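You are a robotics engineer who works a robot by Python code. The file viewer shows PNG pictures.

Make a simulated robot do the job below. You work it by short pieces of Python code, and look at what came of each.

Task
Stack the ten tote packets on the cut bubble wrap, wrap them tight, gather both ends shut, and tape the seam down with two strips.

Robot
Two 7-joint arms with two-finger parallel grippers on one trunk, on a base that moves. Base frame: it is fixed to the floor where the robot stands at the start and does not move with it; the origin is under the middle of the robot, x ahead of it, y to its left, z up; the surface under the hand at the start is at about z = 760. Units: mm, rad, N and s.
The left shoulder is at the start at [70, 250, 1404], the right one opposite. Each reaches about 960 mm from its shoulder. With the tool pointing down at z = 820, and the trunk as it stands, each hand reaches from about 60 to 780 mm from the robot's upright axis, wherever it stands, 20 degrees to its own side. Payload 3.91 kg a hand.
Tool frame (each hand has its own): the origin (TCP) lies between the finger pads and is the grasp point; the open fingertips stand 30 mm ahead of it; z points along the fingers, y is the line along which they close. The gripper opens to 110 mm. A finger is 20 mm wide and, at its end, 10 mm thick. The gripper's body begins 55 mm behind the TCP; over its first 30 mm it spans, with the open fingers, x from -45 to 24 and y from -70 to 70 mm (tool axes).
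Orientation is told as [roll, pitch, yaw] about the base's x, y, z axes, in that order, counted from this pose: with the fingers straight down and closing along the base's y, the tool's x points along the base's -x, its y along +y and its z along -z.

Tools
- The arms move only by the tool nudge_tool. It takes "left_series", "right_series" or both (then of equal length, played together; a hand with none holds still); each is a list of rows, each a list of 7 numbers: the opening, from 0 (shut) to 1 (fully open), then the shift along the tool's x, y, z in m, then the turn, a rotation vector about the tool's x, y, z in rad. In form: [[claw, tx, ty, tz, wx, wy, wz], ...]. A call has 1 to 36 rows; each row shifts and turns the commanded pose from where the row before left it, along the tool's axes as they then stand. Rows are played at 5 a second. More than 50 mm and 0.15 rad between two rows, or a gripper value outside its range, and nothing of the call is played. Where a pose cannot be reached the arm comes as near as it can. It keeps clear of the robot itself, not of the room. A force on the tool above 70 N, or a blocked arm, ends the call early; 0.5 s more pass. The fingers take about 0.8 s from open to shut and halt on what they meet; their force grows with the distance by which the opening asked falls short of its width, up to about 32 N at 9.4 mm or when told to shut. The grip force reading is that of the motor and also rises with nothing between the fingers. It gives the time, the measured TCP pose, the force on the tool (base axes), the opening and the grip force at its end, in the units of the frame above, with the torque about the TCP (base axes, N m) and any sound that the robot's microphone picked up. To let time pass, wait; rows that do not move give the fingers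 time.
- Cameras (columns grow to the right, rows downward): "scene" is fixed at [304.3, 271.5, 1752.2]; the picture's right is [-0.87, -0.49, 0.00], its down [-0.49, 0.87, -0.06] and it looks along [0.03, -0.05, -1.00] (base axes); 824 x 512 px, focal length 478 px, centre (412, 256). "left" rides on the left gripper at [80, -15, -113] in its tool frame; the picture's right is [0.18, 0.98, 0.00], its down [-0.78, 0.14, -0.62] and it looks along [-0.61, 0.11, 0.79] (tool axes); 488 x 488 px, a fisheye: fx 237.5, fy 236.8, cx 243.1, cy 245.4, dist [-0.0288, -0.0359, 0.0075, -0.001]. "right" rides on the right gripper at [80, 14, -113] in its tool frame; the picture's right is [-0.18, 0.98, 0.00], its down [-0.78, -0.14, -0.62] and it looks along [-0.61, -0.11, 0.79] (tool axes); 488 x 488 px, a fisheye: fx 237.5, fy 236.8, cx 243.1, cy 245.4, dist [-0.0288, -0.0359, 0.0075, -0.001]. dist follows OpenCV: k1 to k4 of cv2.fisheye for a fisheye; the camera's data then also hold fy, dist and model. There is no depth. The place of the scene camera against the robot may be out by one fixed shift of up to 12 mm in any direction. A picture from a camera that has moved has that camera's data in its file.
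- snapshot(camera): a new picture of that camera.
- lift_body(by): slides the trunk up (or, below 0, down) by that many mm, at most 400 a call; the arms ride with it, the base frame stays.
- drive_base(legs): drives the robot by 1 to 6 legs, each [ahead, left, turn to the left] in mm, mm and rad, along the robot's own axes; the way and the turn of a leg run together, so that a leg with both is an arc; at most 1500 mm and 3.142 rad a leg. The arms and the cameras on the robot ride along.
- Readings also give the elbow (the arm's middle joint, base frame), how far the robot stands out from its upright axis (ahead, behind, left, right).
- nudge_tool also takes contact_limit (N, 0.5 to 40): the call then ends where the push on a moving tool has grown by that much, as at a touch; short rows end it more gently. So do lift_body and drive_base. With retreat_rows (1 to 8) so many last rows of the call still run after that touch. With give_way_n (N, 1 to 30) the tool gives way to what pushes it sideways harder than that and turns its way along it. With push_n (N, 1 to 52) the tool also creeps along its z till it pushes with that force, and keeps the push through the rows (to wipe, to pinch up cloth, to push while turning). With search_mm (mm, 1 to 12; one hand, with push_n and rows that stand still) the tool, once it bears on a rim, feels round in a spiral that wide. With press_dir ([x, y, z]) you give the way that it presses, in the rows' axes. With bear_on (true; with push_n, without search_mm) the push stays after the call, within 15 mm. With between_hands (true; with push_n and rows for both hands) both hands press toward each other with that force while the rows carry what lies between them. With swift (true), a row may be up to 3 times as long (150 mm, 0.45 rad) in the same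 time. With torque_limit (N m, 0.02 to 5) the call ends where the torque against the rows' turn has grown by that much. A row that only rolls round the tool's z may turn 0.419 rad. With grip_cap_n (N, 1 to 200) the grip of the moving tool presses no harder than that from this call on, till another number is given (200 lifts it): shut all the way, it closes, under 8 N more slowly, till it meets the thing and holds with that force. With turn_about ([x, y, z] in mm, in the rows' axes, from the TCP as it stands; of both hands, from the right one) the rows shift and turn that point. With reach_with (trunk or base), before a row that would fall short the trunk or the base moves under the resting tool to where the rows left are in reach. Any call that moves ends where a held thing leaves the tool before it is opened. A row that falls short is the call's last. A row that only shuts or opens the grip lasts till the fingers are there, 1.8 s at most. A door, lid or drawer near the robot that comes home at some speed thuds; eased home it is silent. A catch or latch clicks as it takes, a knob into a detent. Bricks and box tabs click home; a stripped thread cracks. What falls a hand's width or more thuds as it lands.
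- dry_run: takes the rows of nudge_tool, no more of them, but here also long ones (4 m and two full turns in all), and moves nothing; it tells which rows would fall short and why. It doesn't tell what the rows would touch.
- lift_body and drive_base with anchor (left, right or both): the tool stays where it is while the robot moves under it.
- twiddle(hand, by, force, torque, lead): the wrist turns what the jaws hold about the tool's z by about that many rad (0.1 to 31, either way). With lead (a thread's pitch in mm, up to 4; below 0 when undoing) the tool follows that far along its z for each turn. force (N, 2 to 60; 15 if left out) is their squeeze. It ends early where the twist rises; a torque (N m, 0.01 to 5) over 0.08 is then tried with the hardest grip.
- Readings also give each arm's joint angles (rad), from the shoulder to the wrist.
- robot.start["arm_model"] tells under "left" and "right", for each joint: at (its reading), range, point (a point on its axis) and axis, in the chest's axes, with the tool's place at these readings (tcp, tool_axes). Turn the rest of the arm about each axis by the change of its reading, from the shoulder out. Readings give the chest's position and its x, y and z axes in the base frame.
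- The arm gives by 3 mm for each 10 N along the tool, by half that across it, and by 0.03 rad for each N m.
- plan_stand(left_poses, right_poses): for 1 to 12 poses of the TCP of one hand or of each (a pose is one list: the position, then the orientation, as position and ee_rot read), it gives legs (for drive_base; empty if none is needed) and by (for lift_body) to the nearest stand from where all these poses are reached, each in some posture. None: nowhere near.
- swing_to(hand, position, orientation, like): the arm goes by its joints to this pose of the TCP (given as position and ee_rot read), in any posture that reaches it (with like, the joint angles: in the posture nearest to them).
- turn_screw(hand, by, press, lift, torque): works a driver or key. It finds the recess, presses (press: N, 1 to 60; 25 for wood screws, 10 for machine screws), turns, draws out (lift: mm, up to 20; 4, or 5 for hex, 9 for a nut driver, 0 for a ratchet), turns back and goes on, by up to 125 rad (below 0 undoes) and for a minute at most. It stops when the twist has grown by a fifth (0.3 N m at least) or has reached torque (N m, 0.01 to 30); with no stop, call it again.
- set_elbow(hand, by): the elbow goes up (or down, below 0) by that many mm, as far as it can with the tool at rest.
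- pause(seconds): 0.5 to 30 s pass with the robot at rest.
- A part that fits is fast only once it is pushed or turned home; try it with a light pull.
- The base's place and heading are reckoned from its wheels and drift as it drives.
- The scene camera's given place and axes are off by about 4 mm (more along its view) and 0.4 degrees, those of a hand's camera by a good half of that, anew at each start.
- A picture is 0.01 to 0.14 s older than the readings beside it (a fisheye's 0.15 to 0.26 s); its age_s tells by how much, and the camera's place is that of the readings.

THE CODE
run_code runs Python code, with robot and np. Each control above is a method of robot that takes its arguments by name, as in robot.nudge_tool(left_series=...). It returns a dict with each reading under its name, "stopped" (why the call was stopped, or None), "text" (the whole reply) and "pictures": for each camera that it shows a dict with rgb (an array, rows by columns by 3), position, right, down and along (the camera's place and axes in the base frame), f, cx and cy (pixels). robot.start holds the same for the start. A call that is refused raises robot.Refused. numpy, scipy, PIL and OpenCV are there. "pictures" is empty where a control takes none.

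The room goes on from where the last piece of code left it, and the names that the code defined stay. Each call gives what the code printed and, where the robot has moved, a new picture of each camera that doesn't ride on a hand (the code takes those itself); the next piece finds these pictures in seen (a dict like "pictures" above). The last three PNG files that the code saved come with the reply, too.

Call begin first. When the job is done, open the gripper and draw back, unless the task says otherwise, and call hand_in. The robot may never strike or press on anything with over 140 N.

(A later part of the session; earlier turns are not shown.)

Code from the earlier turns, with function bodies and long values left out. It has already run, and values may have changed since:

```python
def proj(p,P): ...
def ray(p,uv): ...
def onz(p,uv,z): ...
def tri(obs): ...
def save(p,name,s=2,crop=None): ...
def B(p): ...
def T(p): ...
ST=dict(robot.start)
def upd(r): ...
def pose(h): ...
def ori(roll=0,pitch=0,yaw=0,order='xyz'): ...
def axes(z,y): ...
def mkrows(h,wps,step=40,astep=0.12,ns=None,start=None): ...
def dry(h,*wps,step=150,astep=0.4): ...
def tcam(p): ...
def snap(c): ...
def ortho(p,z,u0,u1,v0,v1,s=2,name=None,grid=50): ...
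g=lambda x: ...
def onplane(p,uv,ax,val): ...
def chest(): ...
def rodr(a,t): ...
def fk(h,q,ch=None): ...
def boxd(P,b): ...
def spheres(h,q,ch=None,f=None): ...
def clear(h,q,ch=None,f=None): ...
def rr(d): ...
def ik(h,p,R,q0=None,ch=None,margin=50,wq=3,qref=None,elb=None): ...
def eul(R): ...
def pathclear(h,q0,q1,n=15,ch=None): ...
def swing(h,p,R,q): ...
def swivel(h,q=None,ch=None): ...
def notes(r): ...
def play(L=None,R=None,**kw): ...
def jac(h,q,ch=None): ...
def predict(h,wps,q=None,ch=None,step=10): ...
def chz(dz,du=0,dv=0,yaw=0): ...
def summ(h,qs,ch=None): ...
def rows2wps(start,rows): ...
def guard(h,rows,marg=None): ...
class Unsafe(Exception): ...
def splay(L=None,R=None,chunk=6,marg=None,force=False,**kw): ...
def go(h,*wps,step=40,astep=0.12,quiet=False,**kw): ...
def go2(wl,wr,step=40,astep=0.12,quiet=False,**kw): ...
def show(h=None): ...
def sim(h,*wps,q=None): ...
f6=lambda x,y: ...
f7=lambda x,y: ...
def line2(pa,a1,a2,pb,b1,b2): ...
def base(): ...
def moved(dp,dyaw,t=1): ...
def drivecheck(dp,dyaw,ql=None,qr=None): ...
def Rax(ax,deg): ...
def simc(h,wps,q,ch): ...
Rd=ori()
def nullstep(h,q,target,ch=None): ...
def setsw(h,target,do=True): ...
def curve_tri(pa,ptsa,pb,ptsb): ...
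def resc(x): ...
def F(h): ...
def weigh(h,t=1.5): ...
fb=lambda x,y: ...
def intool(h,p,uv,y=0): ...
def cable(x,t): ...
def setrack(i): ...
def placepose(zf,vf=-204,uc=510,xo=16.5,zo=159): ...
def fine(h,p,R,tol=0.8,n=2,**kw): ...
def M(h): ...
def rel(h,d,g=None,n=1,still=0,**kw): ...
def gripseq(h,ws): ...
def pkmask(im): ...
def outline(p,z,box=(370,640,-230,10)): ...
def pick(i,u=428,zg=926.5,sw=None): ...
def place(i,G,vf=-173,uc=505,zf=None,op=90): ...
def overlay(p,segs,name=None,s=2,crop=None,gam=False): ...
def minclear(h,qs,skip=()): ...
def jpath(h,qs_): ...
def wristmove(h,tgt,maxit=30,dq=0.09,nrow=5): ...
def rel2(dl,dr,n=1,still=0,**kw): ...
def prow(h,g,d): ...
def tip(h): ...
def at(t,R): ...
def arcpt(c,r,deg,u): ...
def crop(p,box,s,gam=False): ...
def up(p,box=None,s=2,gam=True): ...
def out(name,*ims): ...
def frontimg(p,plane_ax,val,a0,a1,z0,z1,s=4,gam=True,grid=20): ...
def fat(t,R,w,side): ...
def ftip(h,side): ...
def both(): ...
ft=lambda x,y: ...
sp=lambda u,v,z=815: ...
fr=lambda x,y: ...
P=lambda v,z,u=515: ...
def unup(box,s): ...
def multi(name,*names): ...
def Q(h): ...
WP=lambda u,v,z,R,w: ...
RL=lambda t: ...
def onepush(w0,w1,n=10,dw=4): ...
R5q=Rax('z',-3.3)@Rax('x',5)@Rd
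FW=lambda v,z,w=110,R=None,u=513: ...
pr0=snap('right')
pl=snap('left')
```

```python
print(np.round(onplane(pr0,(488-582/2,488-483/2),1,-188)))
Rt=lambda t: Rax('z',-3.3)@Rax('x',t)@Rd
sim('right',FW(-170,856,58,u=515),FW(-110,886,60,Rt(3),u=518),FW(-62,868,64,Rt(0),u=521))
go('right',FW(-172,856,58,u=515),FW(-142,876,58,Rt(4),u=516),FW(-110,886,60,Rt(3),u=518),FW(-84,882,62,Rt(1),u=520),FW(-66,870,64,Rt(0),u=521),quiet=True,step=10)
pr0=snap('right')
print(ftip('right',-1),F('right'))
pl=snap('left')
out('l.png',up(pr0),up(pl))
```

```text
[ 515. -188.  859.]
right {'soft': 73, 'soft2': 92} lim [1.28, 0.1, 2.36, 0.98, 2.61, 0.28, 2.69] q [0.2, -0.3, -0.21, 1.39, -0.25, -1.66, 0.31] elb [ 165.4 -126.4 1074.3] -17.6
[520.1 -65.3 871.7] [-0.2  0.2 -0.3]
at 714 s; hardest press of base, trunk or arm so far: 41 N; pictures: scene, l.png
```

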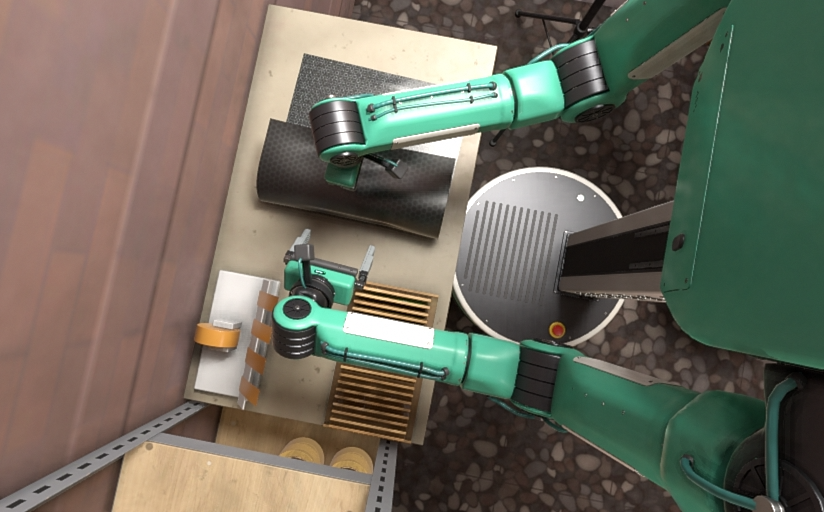

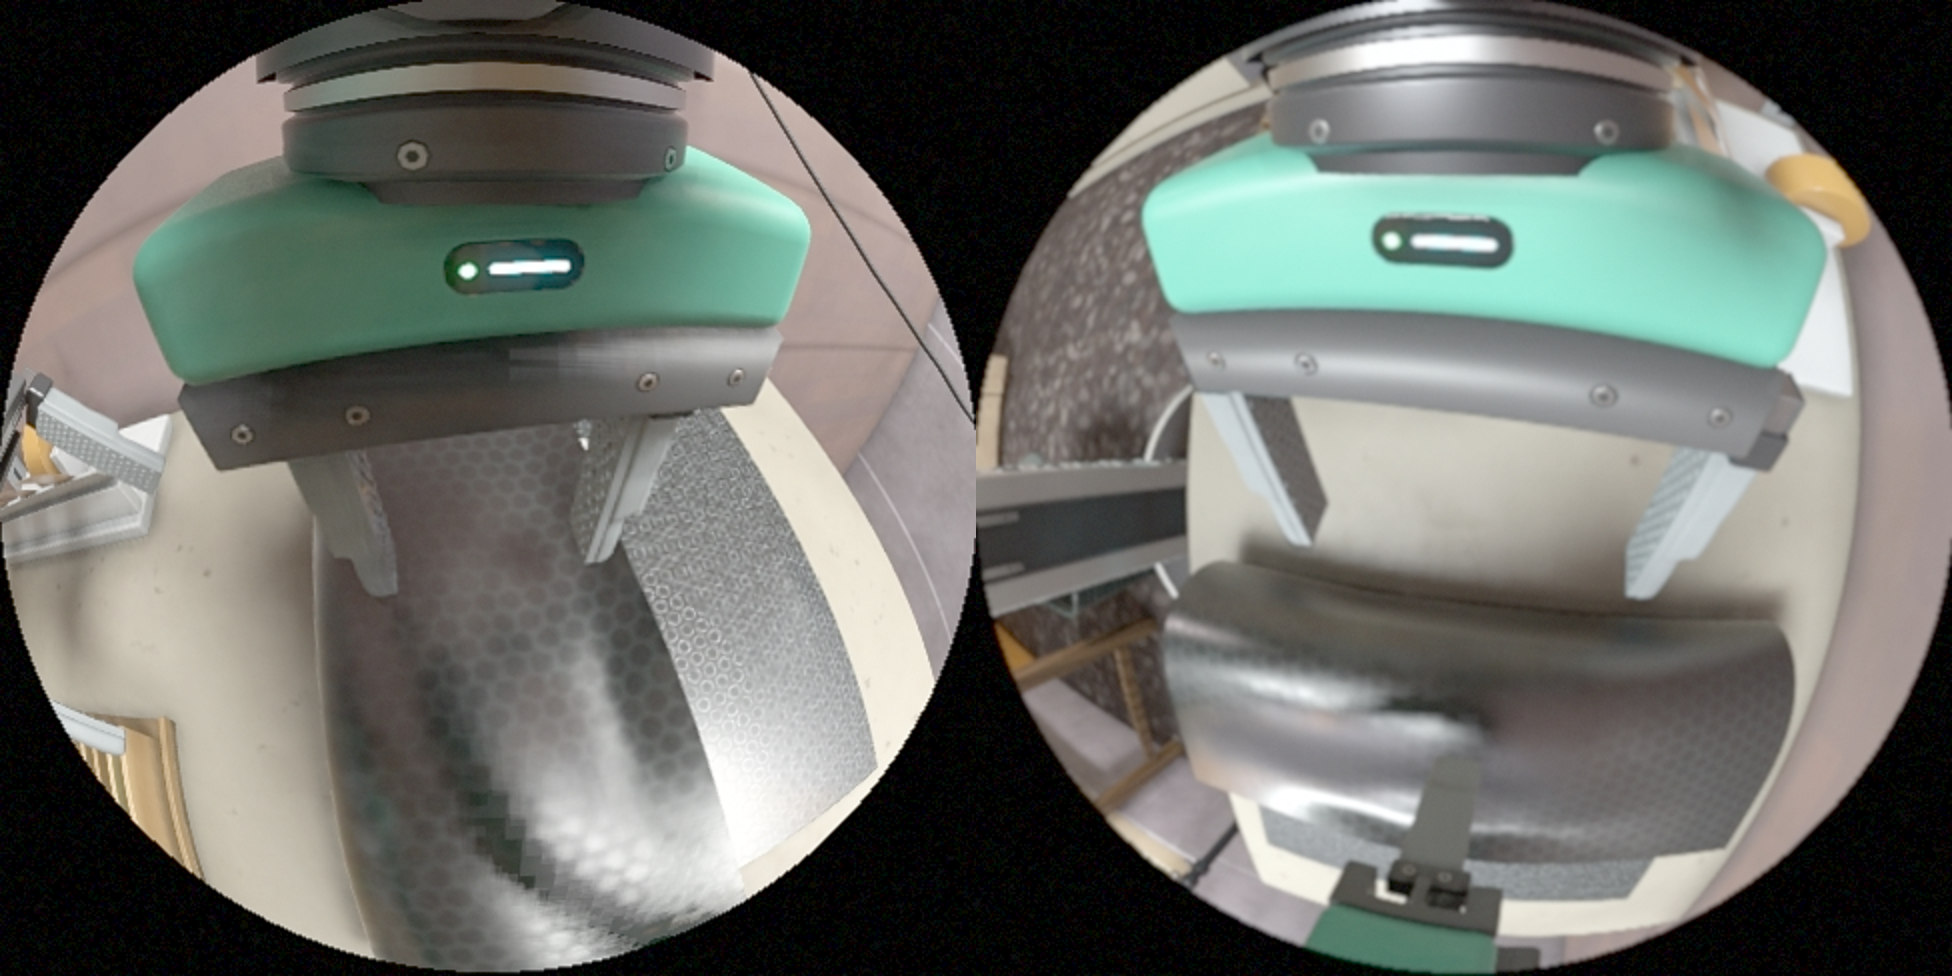

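```python
def LO(v,z,t=-0.5,u=513,w=0):
    R=Rt(t); return (fat(np.array([u,v,z],float)-10*R[:,1],R,w,1),R,w)
lo=lambda: ftip('right',1)+10*pose('right')[1][:,1]
sim('right',LO(-120,890,0),LO(-281,820),LO(-281,766))
go('right',LO(-120,890,0),LO(-270,850),LO(-282,790),LO(-282,772),quiet=True)
fine('right',LO(-282,764)[0],Rt(-0.5))
print(lo(),F('right')); show('right')
pr0=snap('right')
_=ortho(pr0,763,440,600,-320,-200,4,'a.png',20)
```

```text
right {'soft': 48, 'soft2': 92, 'cable': 28} lim [1.29, 0.25, 2.17, 0.92, 2.66, 0.23, 2.52] q [0.15, 0.18, -0.15, 1.3, 0.19, -1.43, 0.15] elb [ 150.2 -319.4 1057.3] 16.6
[ 512.6 -281.5  762.5] [-0.3 -0.1  0.1]
right p [ 512.  -291.4  792.5] z [-0.0, -0.0, -1.0] y [0.06, 1.0, -0.0] F [-0.3 -0.1  0.1] w 0.2 gf 24.8 elb [ 147.  -320.1 1056.5] sw 16.3 q [0.14, 0.18, -0.14, 1.3, 0.2, -1.43, 0.15] {'soft': 52, 'cable': 34}
at 720 s; hardest press of base, trunk or arm so far: 41 N; pictures: scene, a.png
```

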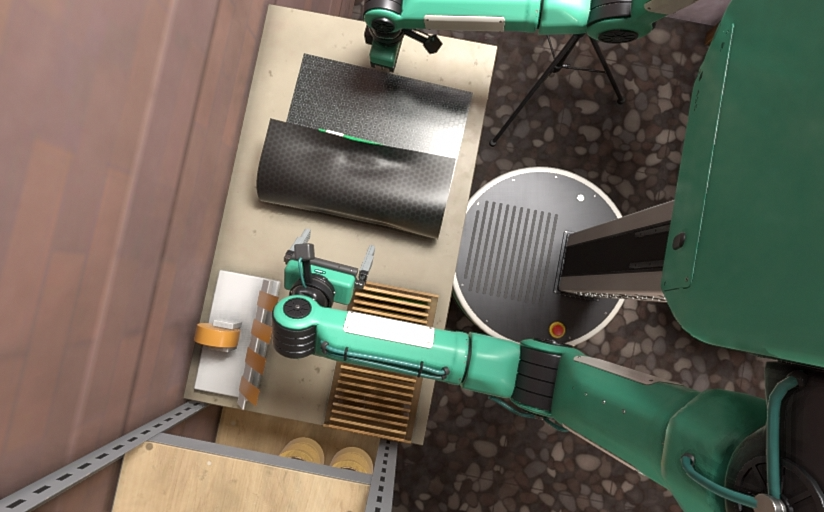

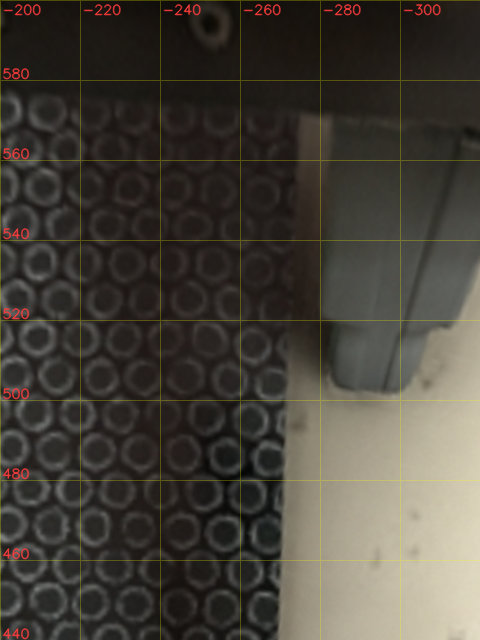

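```python
go('right',LO(-280,760),quiet=True,step=2)
print(lo(),F('right'))
go('right',LO(-255,760),quiet=True,step=4)
print(lo(),F('right'))
pr0=snap('right')
go('right',LO(-253,774.5),LO(-248,795),LO(-238,812),quiet=True,step=5)
print(lo(),F('right'))
pr=snap('right')
out('l.png',up(pr0),up(pr))
```

```text
[ 512.1 -280.4  761.2] [ 0.6 -0.1 -0.5]
[ 513.9 -255.1  762.8] [-0.4 -0.9  0.6]
[ 512.9 -238.4  810. ] [-0.  -0.3  0.2]
at 726 s; hardest press of base, trunk or arm so far: 41 N; pictures: scene, l.png
```

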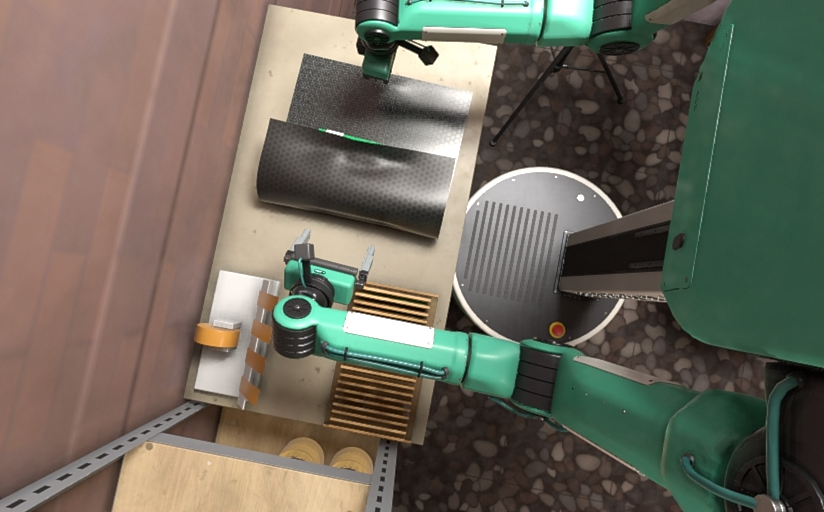

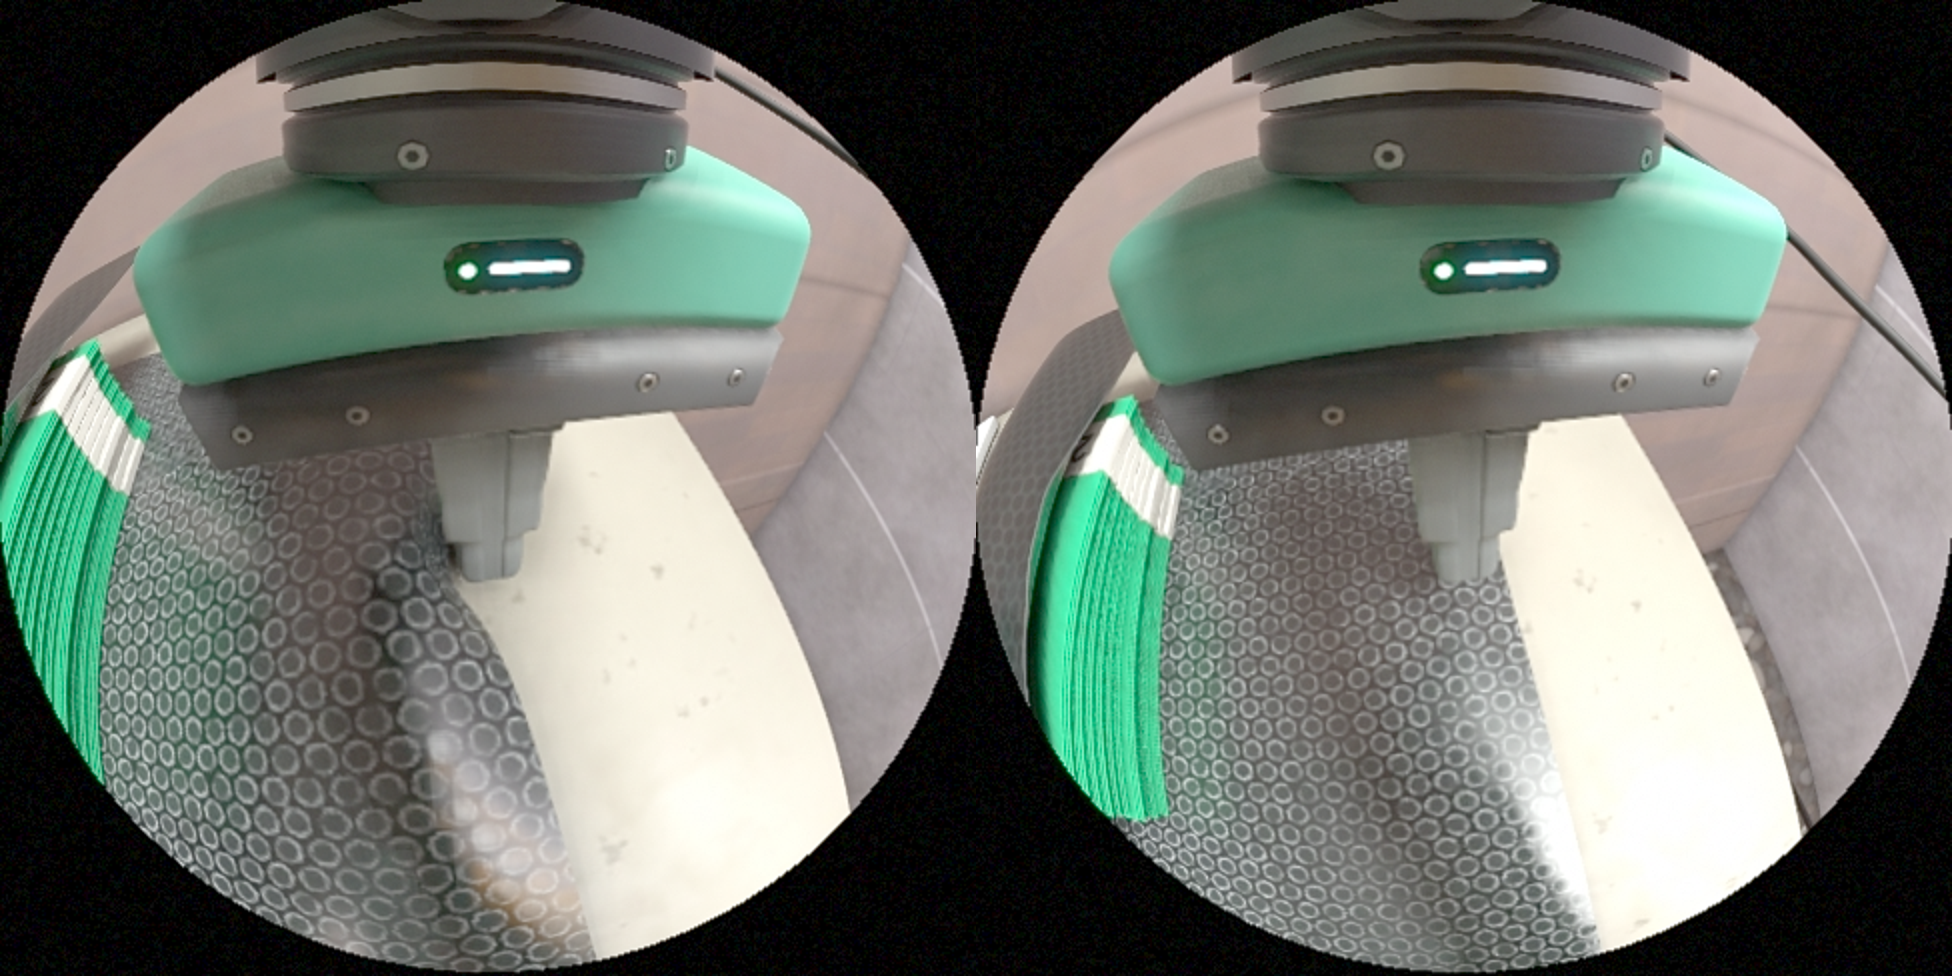

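```python
go('right',FW(-270,815,60),FW(-282,795,110),FW(-282,772,110),quiet=True)
fine('right',FW(-282,764)[0],R5q)
pr0=snap('right')
print(np.round(onz(pr0,(488-612/2,488-560/2),763)))
_=ortho(pr0,763,440,600,-320,-200,4,'a.png',20)
go('right',FW(-280,760.6),quiet=True,step=2)
go('right',FW(-256,760.6),quiet=True,step=4)
print(ftip('right',-1),F('right'))
go('right',FW(-254,774.5),FW(-249,795),FW(-239,812,100),FW(-231,824,96),FW(-222,835,92),quiet=True,step=5)
print(ftip('right',-1),F('right'))
pr=snap('right')
out('l.png',up(pr0),up(pr))
```

```text
[ 506. -270.  763.]
[ 512.  -256.5  761.7] [-1.7 -3.   3.2]
[ 514.3 -221.4  833.5] [ 0.1 -0.3 -0.6]
at 736 s; hardest press of base, trunk or arm so far: 41 N; pictures: scene, a.png, l.png
```

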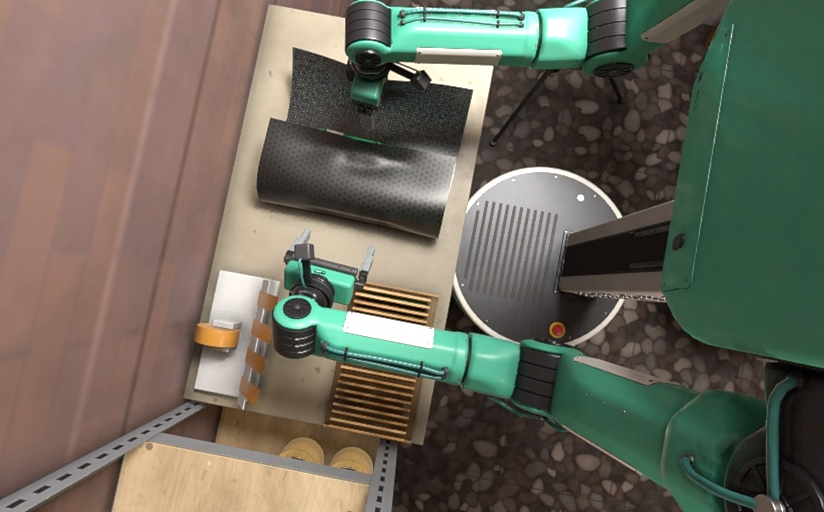

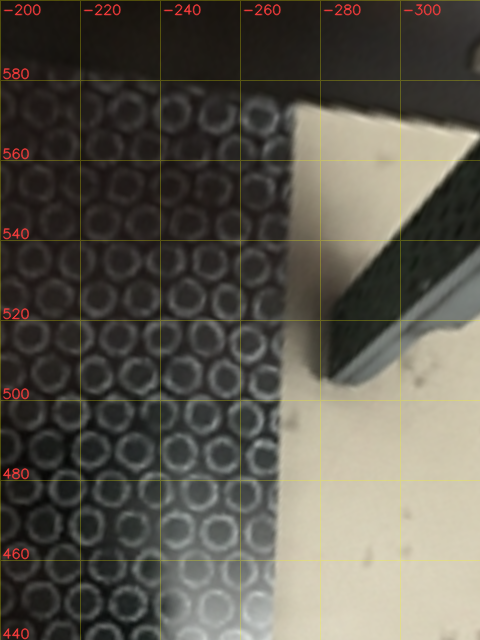

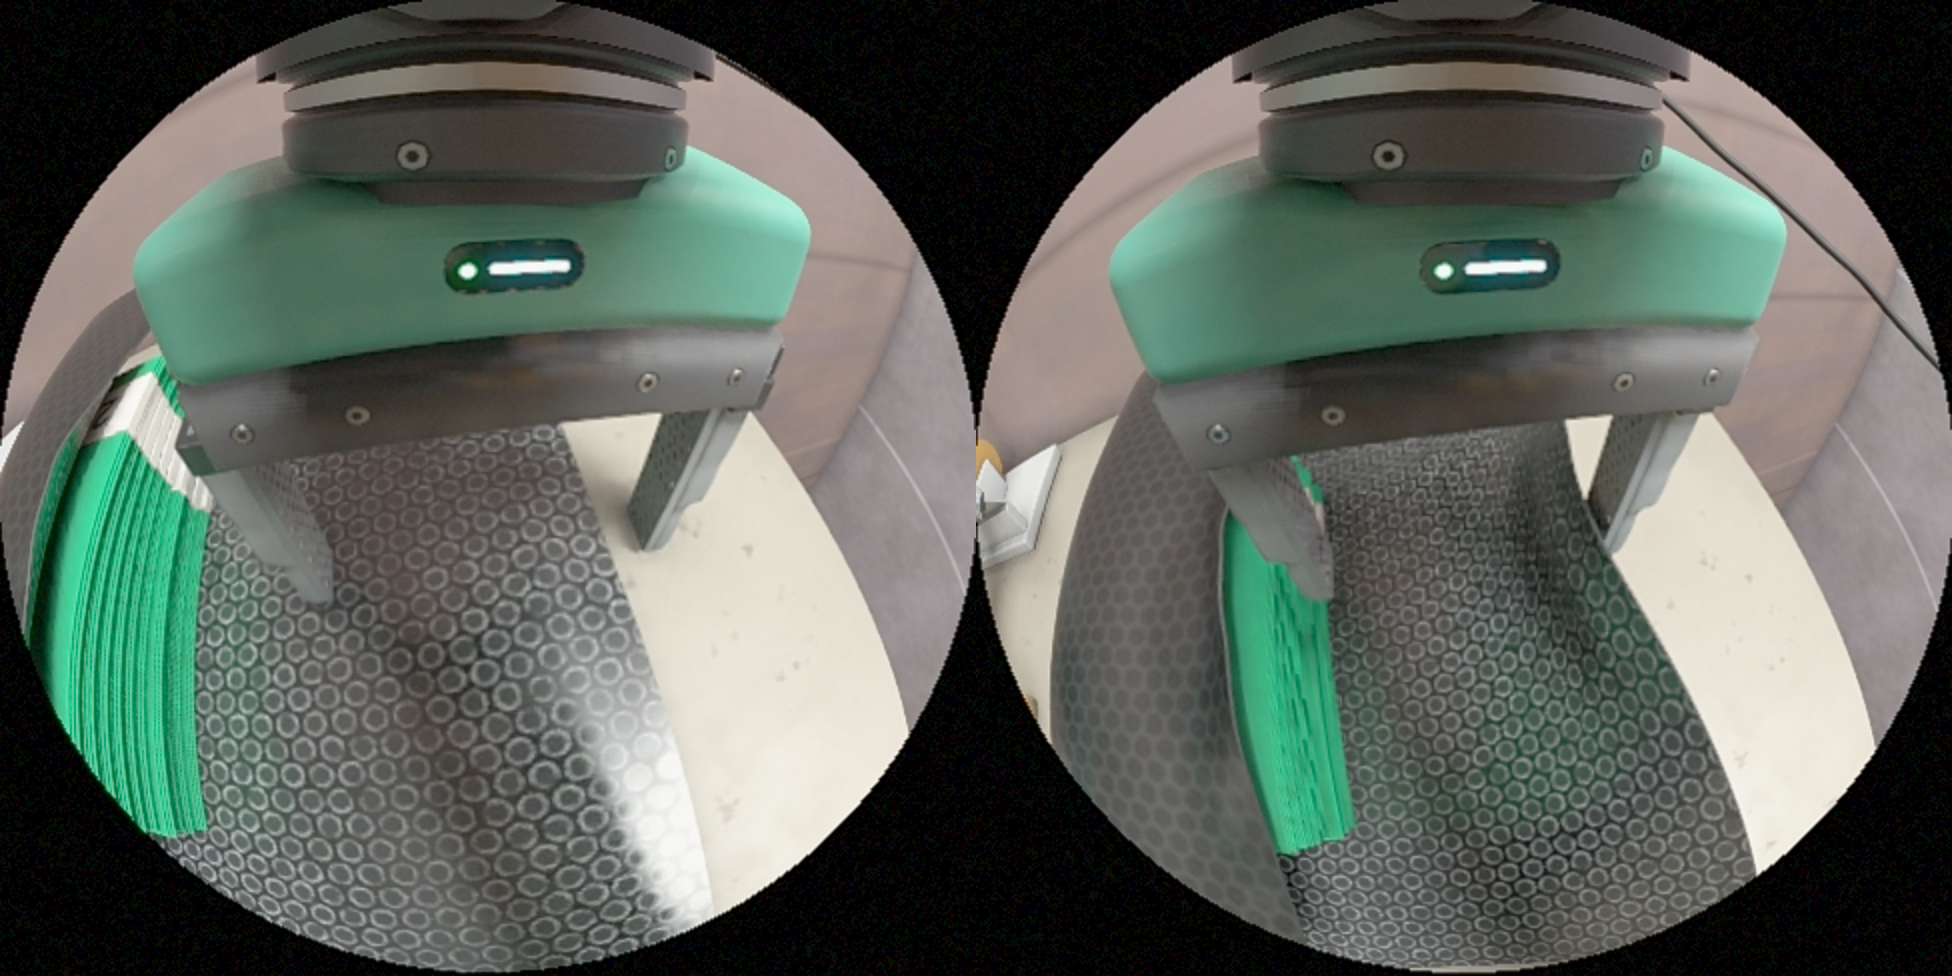

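```python
go('right',FW(-208,833,78),FW(-194,832,64),quiet=True,step=5)
go('right',FW(-190,829,60,u=526),FW(-186,825,56,u=502),FW(-181,821,52,u=526),FW(-177,819,48,u=508),FW(-175,819,46,u=518),quiet=True,step=10)
pr0=snap('right')
print(ftip('right',-1),F('right'))
go('right',FW(-165,838,44,Rt(10),u=519),FW(-152,848,46,Rt(14),u=520),quiet=True,step=8)
print(ftip('right',-1),ftip('right',1),F('right'))
pr=snap('right'); pl=snap('left')
out('l.png',up(pr0),up(pr)); out('l2.png',up(pl))
```

```text
[ 516.8 -173.1  819.3] [ 0.7 -0.7  0.3]
[ 518.4 -155.8  847.7] [ 521.  -110.7  859. ] [-0.1 -0.6  0.1]
at 743 s; hardest press of base, trunk or arm so far: 41 N; pictures: scene, l.png, l2.png
```

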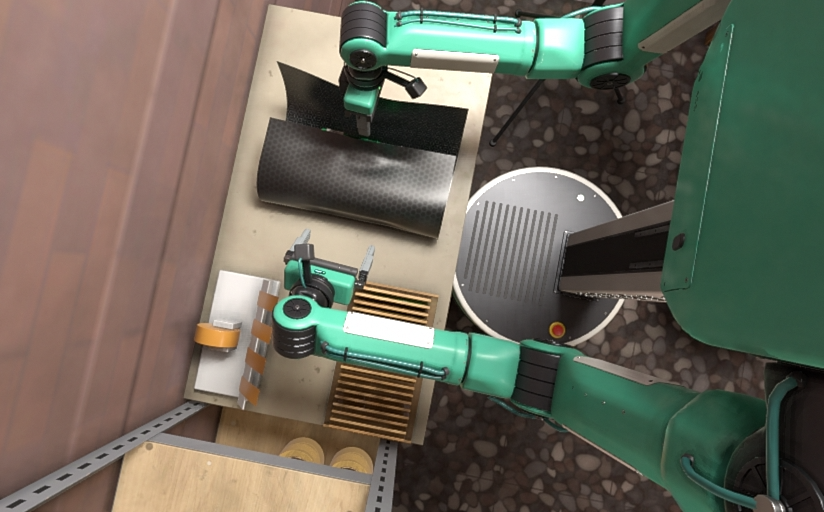

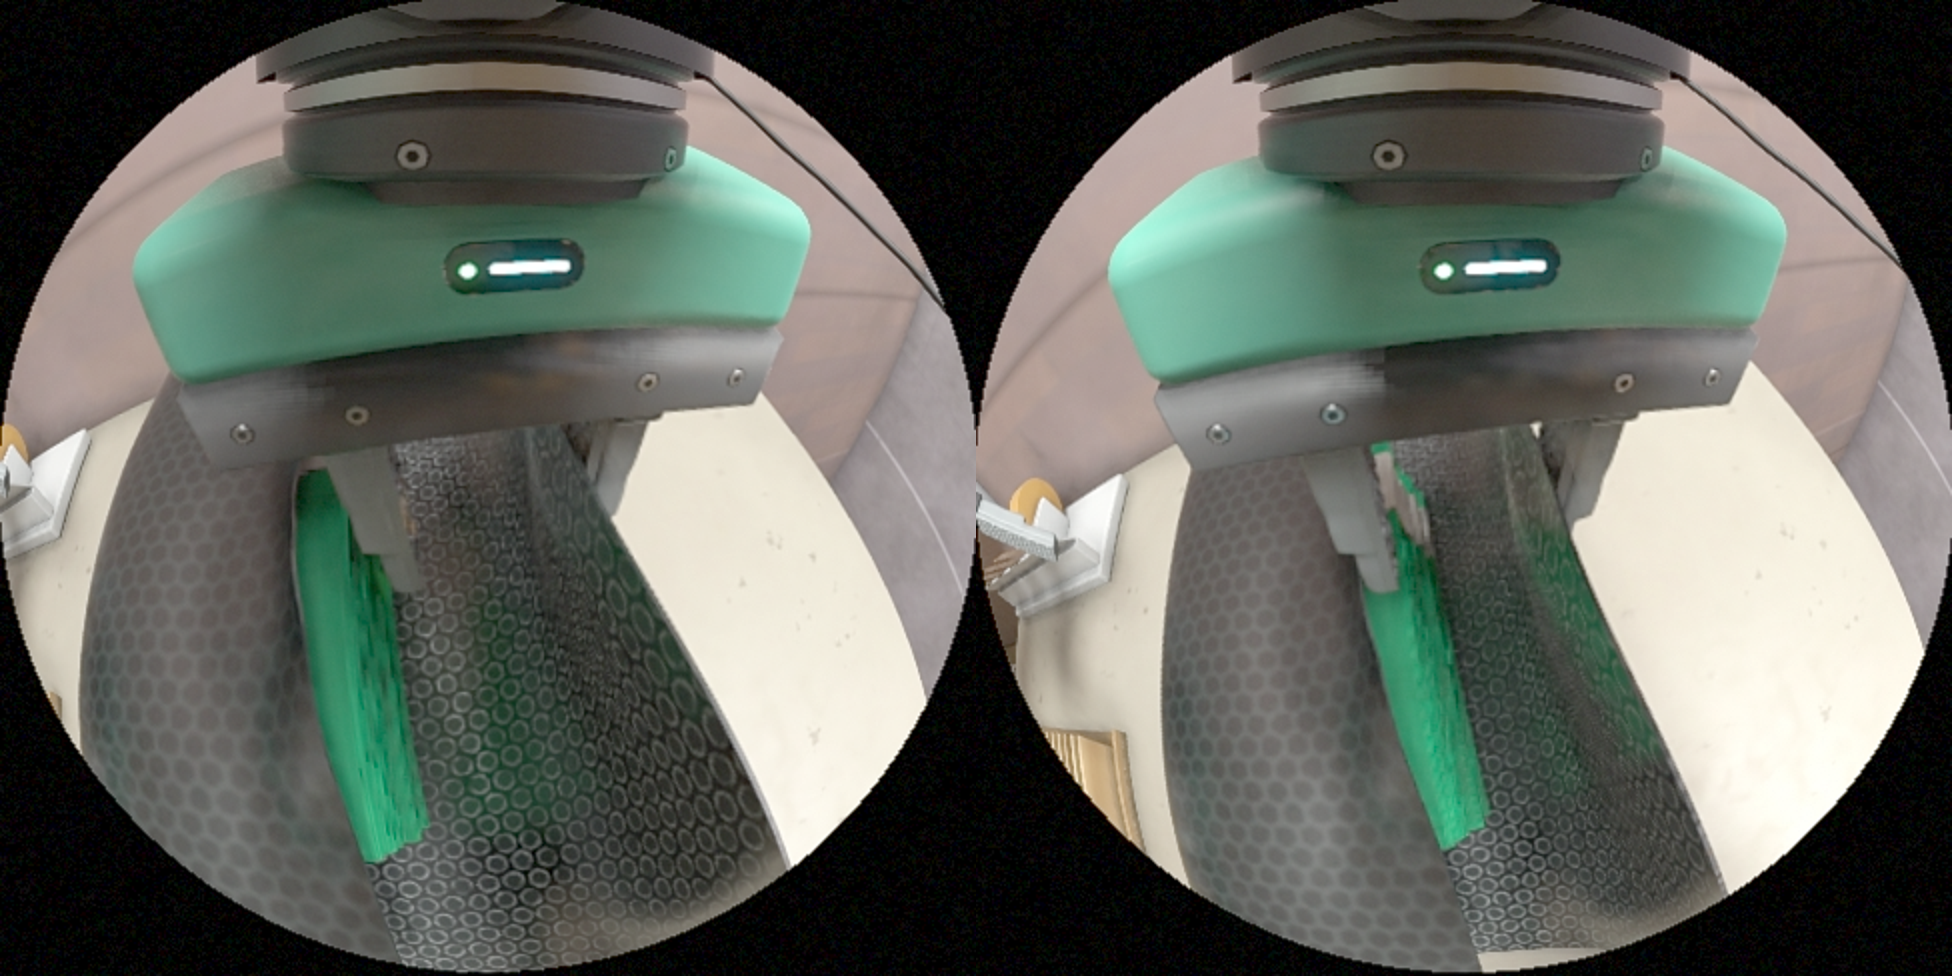

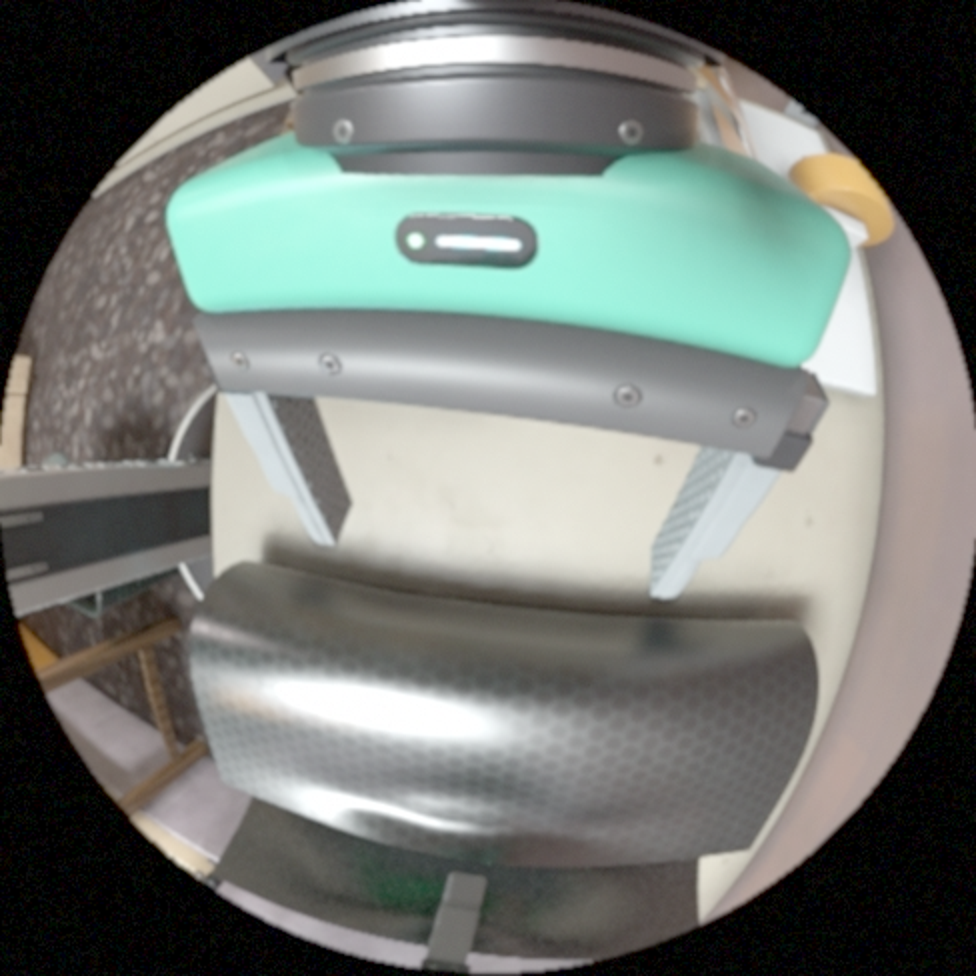

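```python
go('right',FW(-138,847,54,Rt(14),u=520),FW(-122,846,66,Rt(12),u=521),FW(-104,844,82,Rt(10),u=521),quiet=True,step=6)
print(ftip('right',-1),ftip('right',1),F('right'))
pr=snap('right'); pl=snap('left'); ps=snap('scene')
out('l.png',up(pr),up(pl))
_=ortho(ps,840,280,800,-300,200,1.5,'o.png')
```

```text
[ 520.4 -103.4  843.7] [525.1 -22.4 857.8] [-0.5 -0.2  0.8]
at 747 s; hardest press of base, trunk or arm so far: 41 N; pictures: scene, l.png, o.png
```

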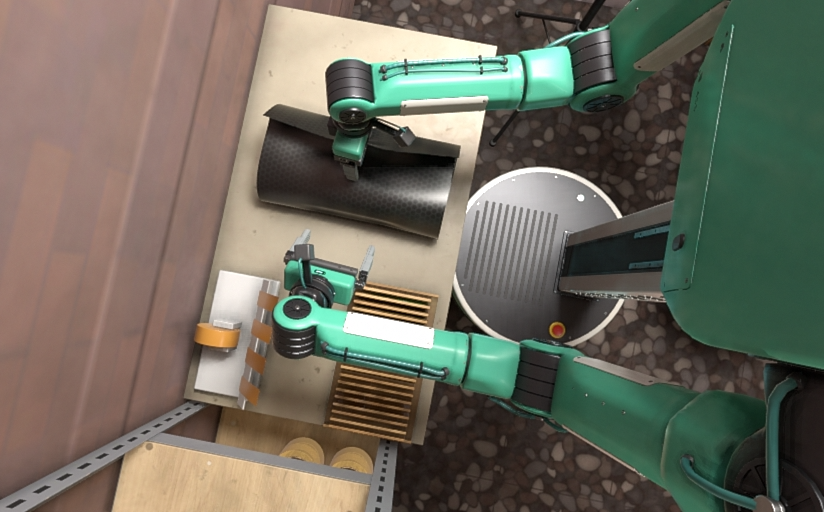

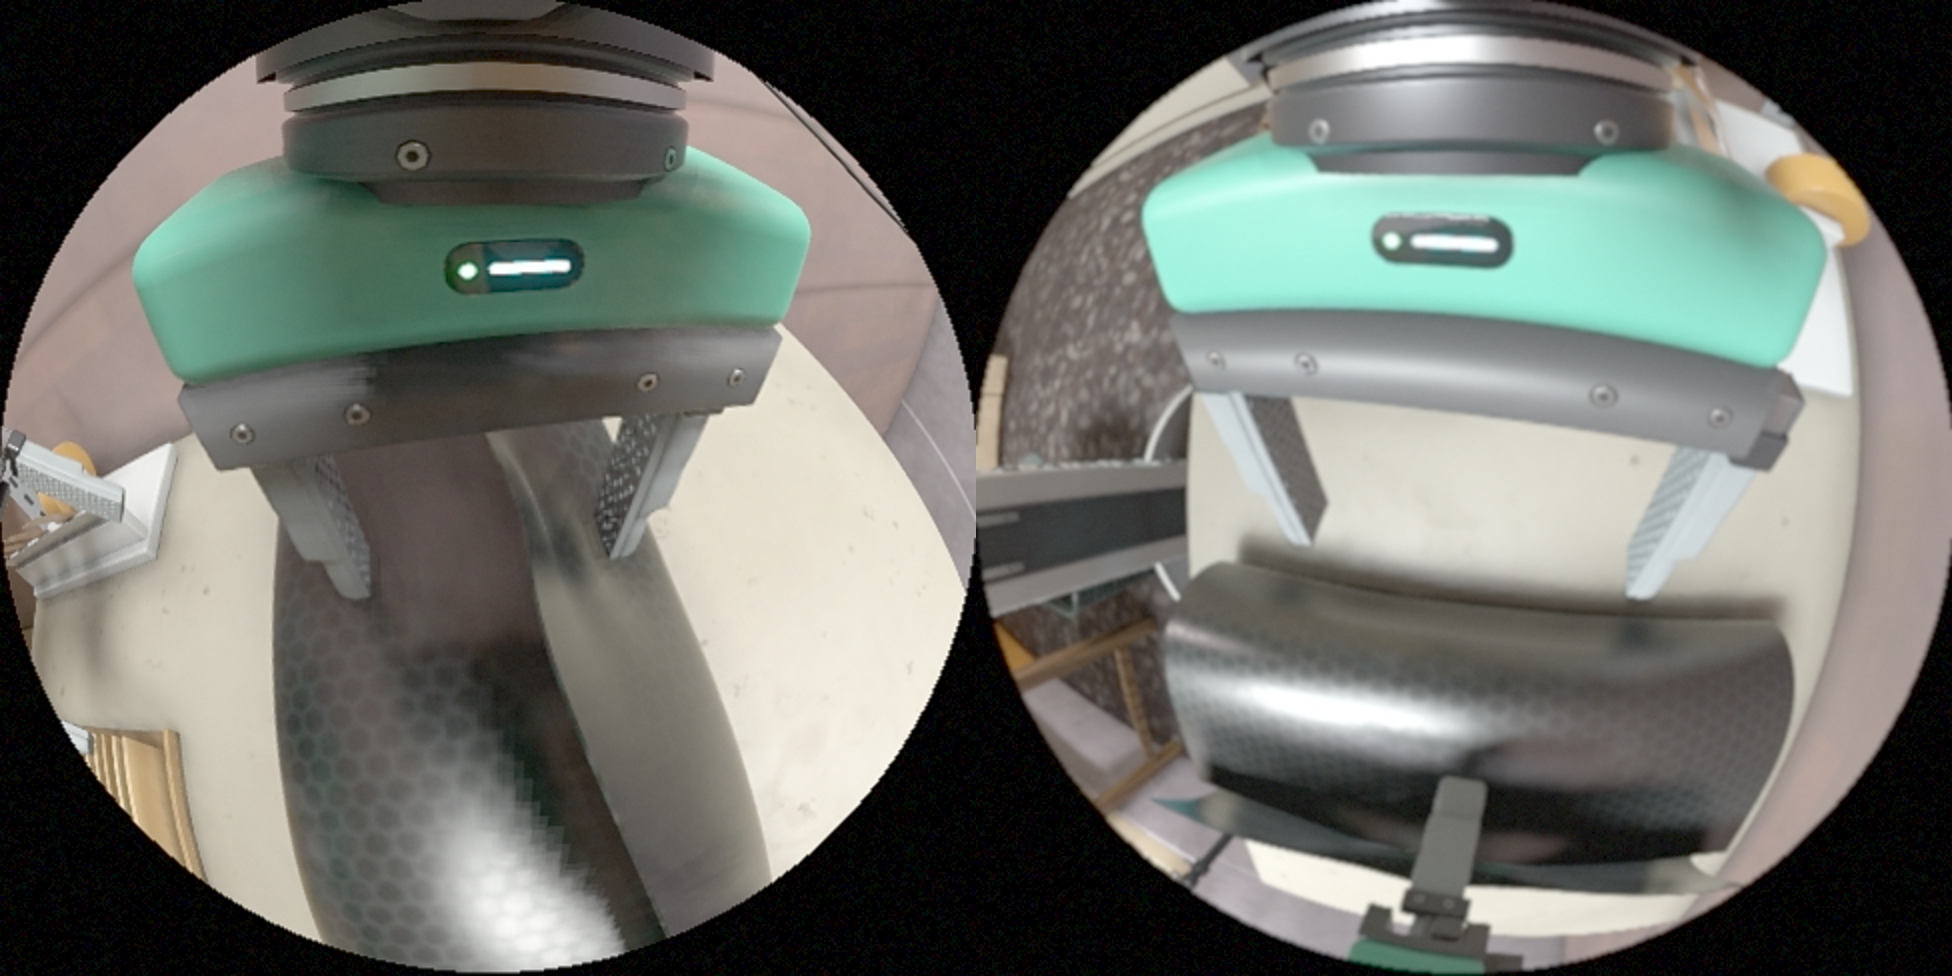

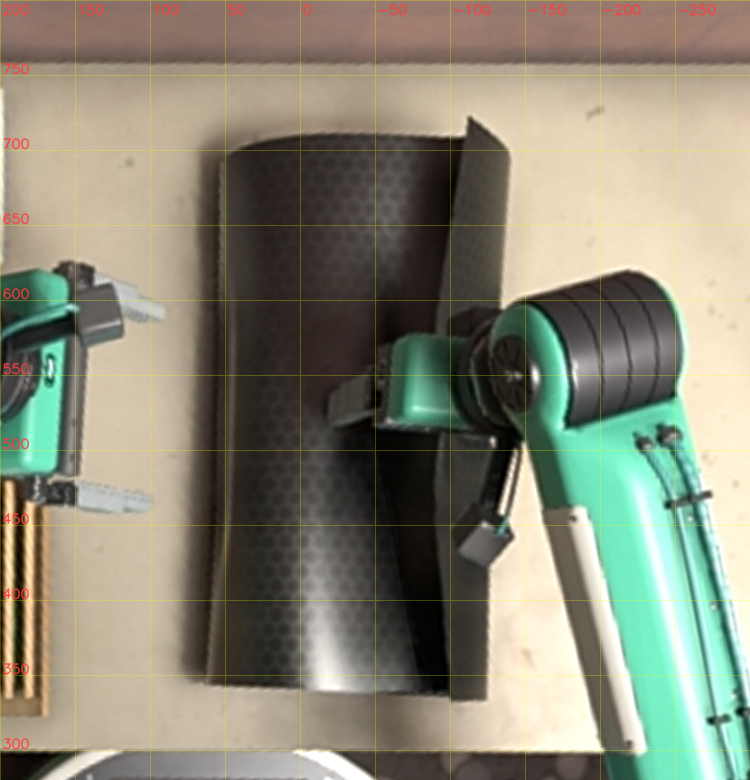

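```python
go('right',FW(-92,842,92,Rt(6),u=522),FW(-83,840.5,97,Rt(1),u=522),FW(-82,839,97,Rt(-1.5),u=522),quiet=True,step=4,astep=0.05)
print(ftip('right',-1),ftip('right',1),F('right'),M('right'))
r=play(R=[prow('right',97,(0,0,0))]*4,push_n=10)
print(ftip('right',-1),ftip('right',1),F('right'),M('right'))
pr=snap('right'); pl=snap('left'); ps=snap('scene')
out('l.png',up(pr),up(pl))
_=ortho(ps,840,280,800,-300,200,1.5,'o.png')
```

```text
[523.5 -82.4 838.4] [529.1  14.7 836.2] [-0.4 -0.7  1.8] [ 47.4 -15.9  10. ]
[524.  -81.6 836.8] [529.8  15.6 835. ] [-0.6 -1.4  8.5] [183.5  43.7 -50. ]
at 753 s; hardest press of base, trunk or arm so far: 41 N; pictures: scene, l.png, o.png
```

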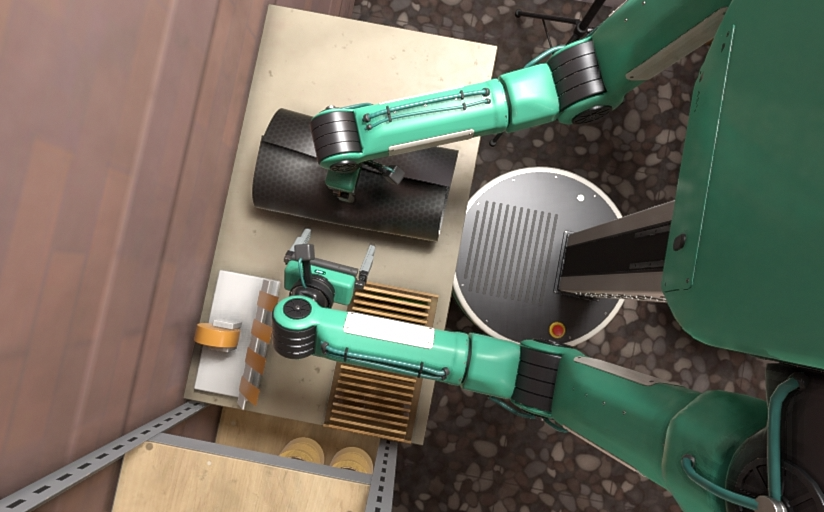

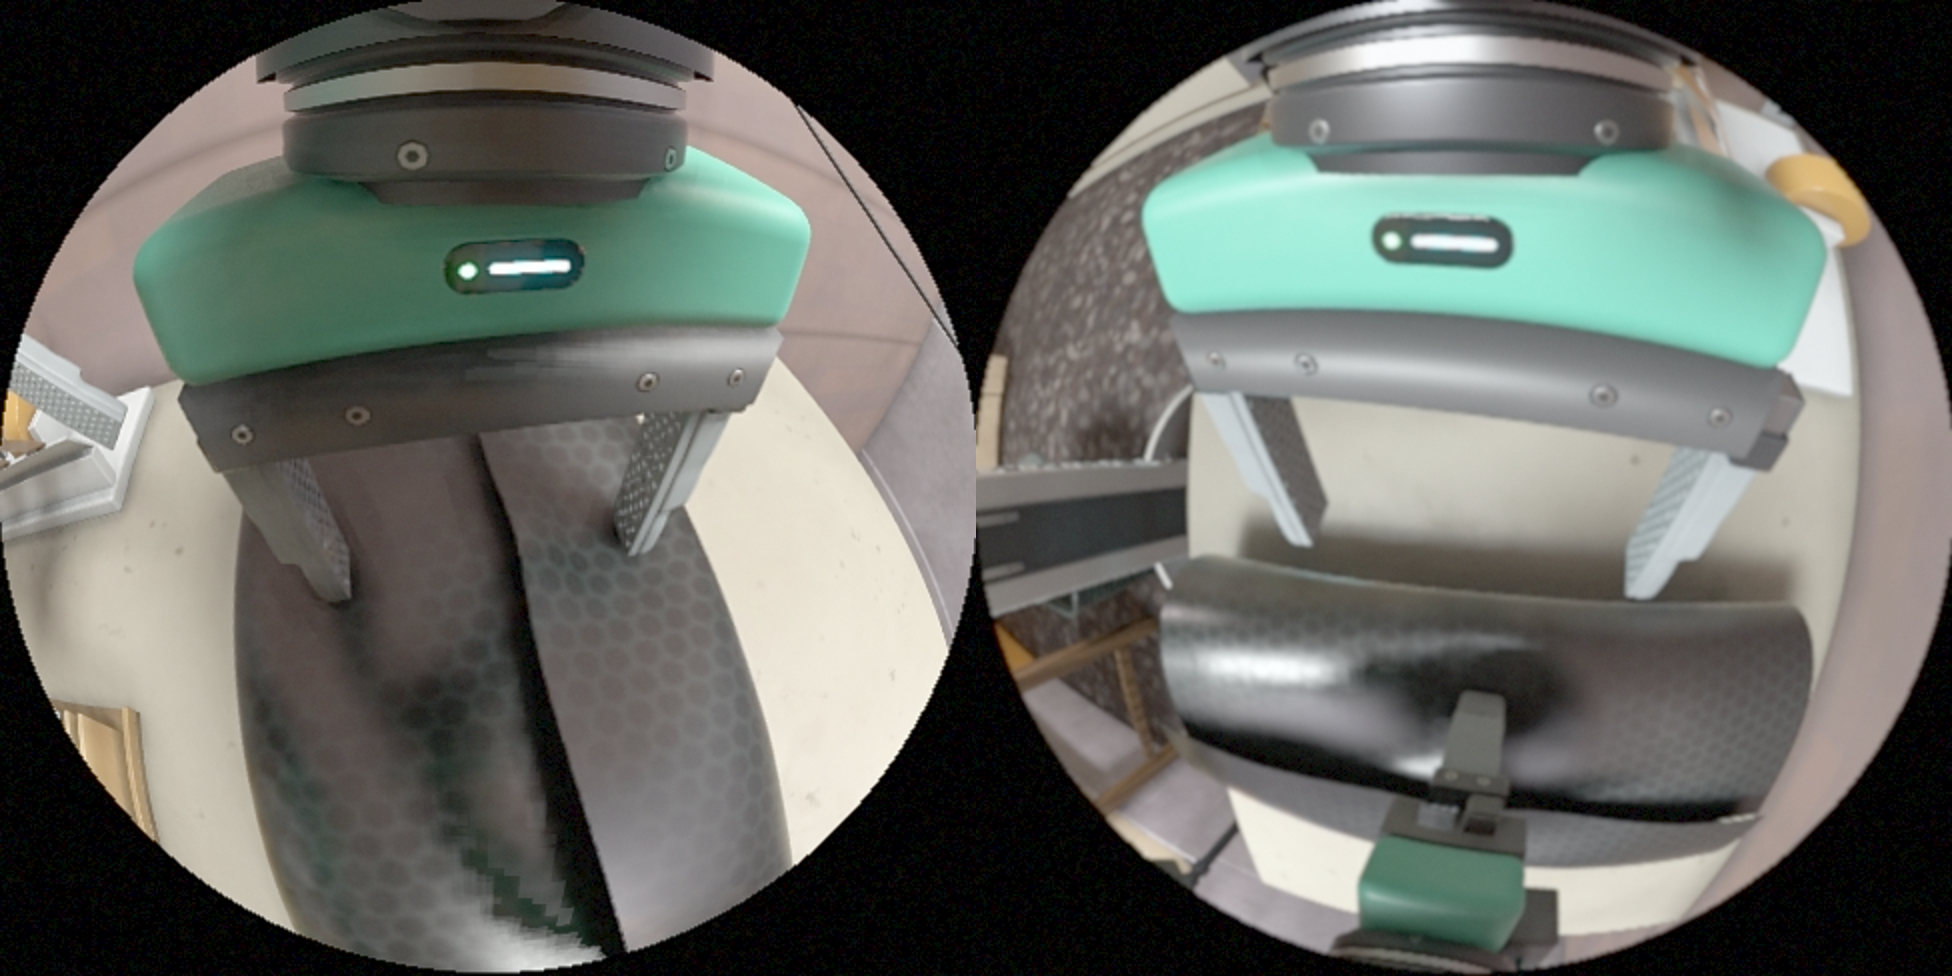

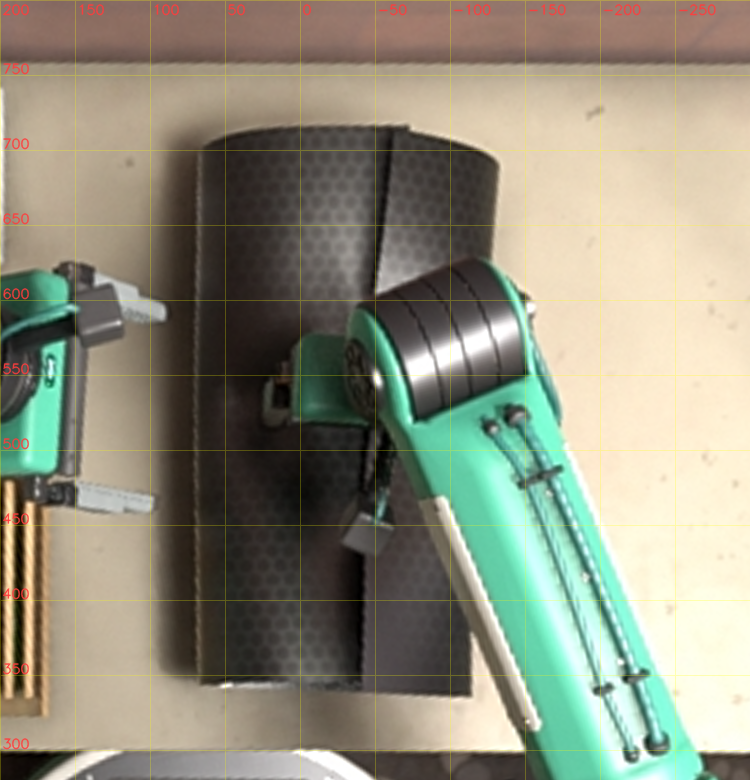

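```python
def cinch(w0,w1,shift,n=14,dw=4):
    y=pose('right')[1][:,1]
    k=int(round((w0-w1)/dw)); ws=np.linspace(w0,w1,k+1)[1:]
    rows=[prow('right',w,tuple(y*shift/k)) for w in ws]+[prow('right',w1,(0,0,0))]*2
    play(R=rows,push_n=n)
    print(ftip('right',-1),ftip('right',1),F('right'),M('right'),ST['right_grip_force'])
cinch(97,69,3)
pr=snap('right'); pl=snap('left'); ps=snap('scene')
out('l.png',up(pr),up(pl))
_=ortho(ps,840,280,800,-300,200,1.5,'o.png')
```

```text
[524.9 -64.4 836.2] [528.5   5.1 834.6] [ 0.2 -2.1 13.2] [ 53.9  34.6 -10. ] 2.4
at 757 s; hardest press of base, trunk or arm so far: 41 N; pictures: scene, l.png, o.png
```

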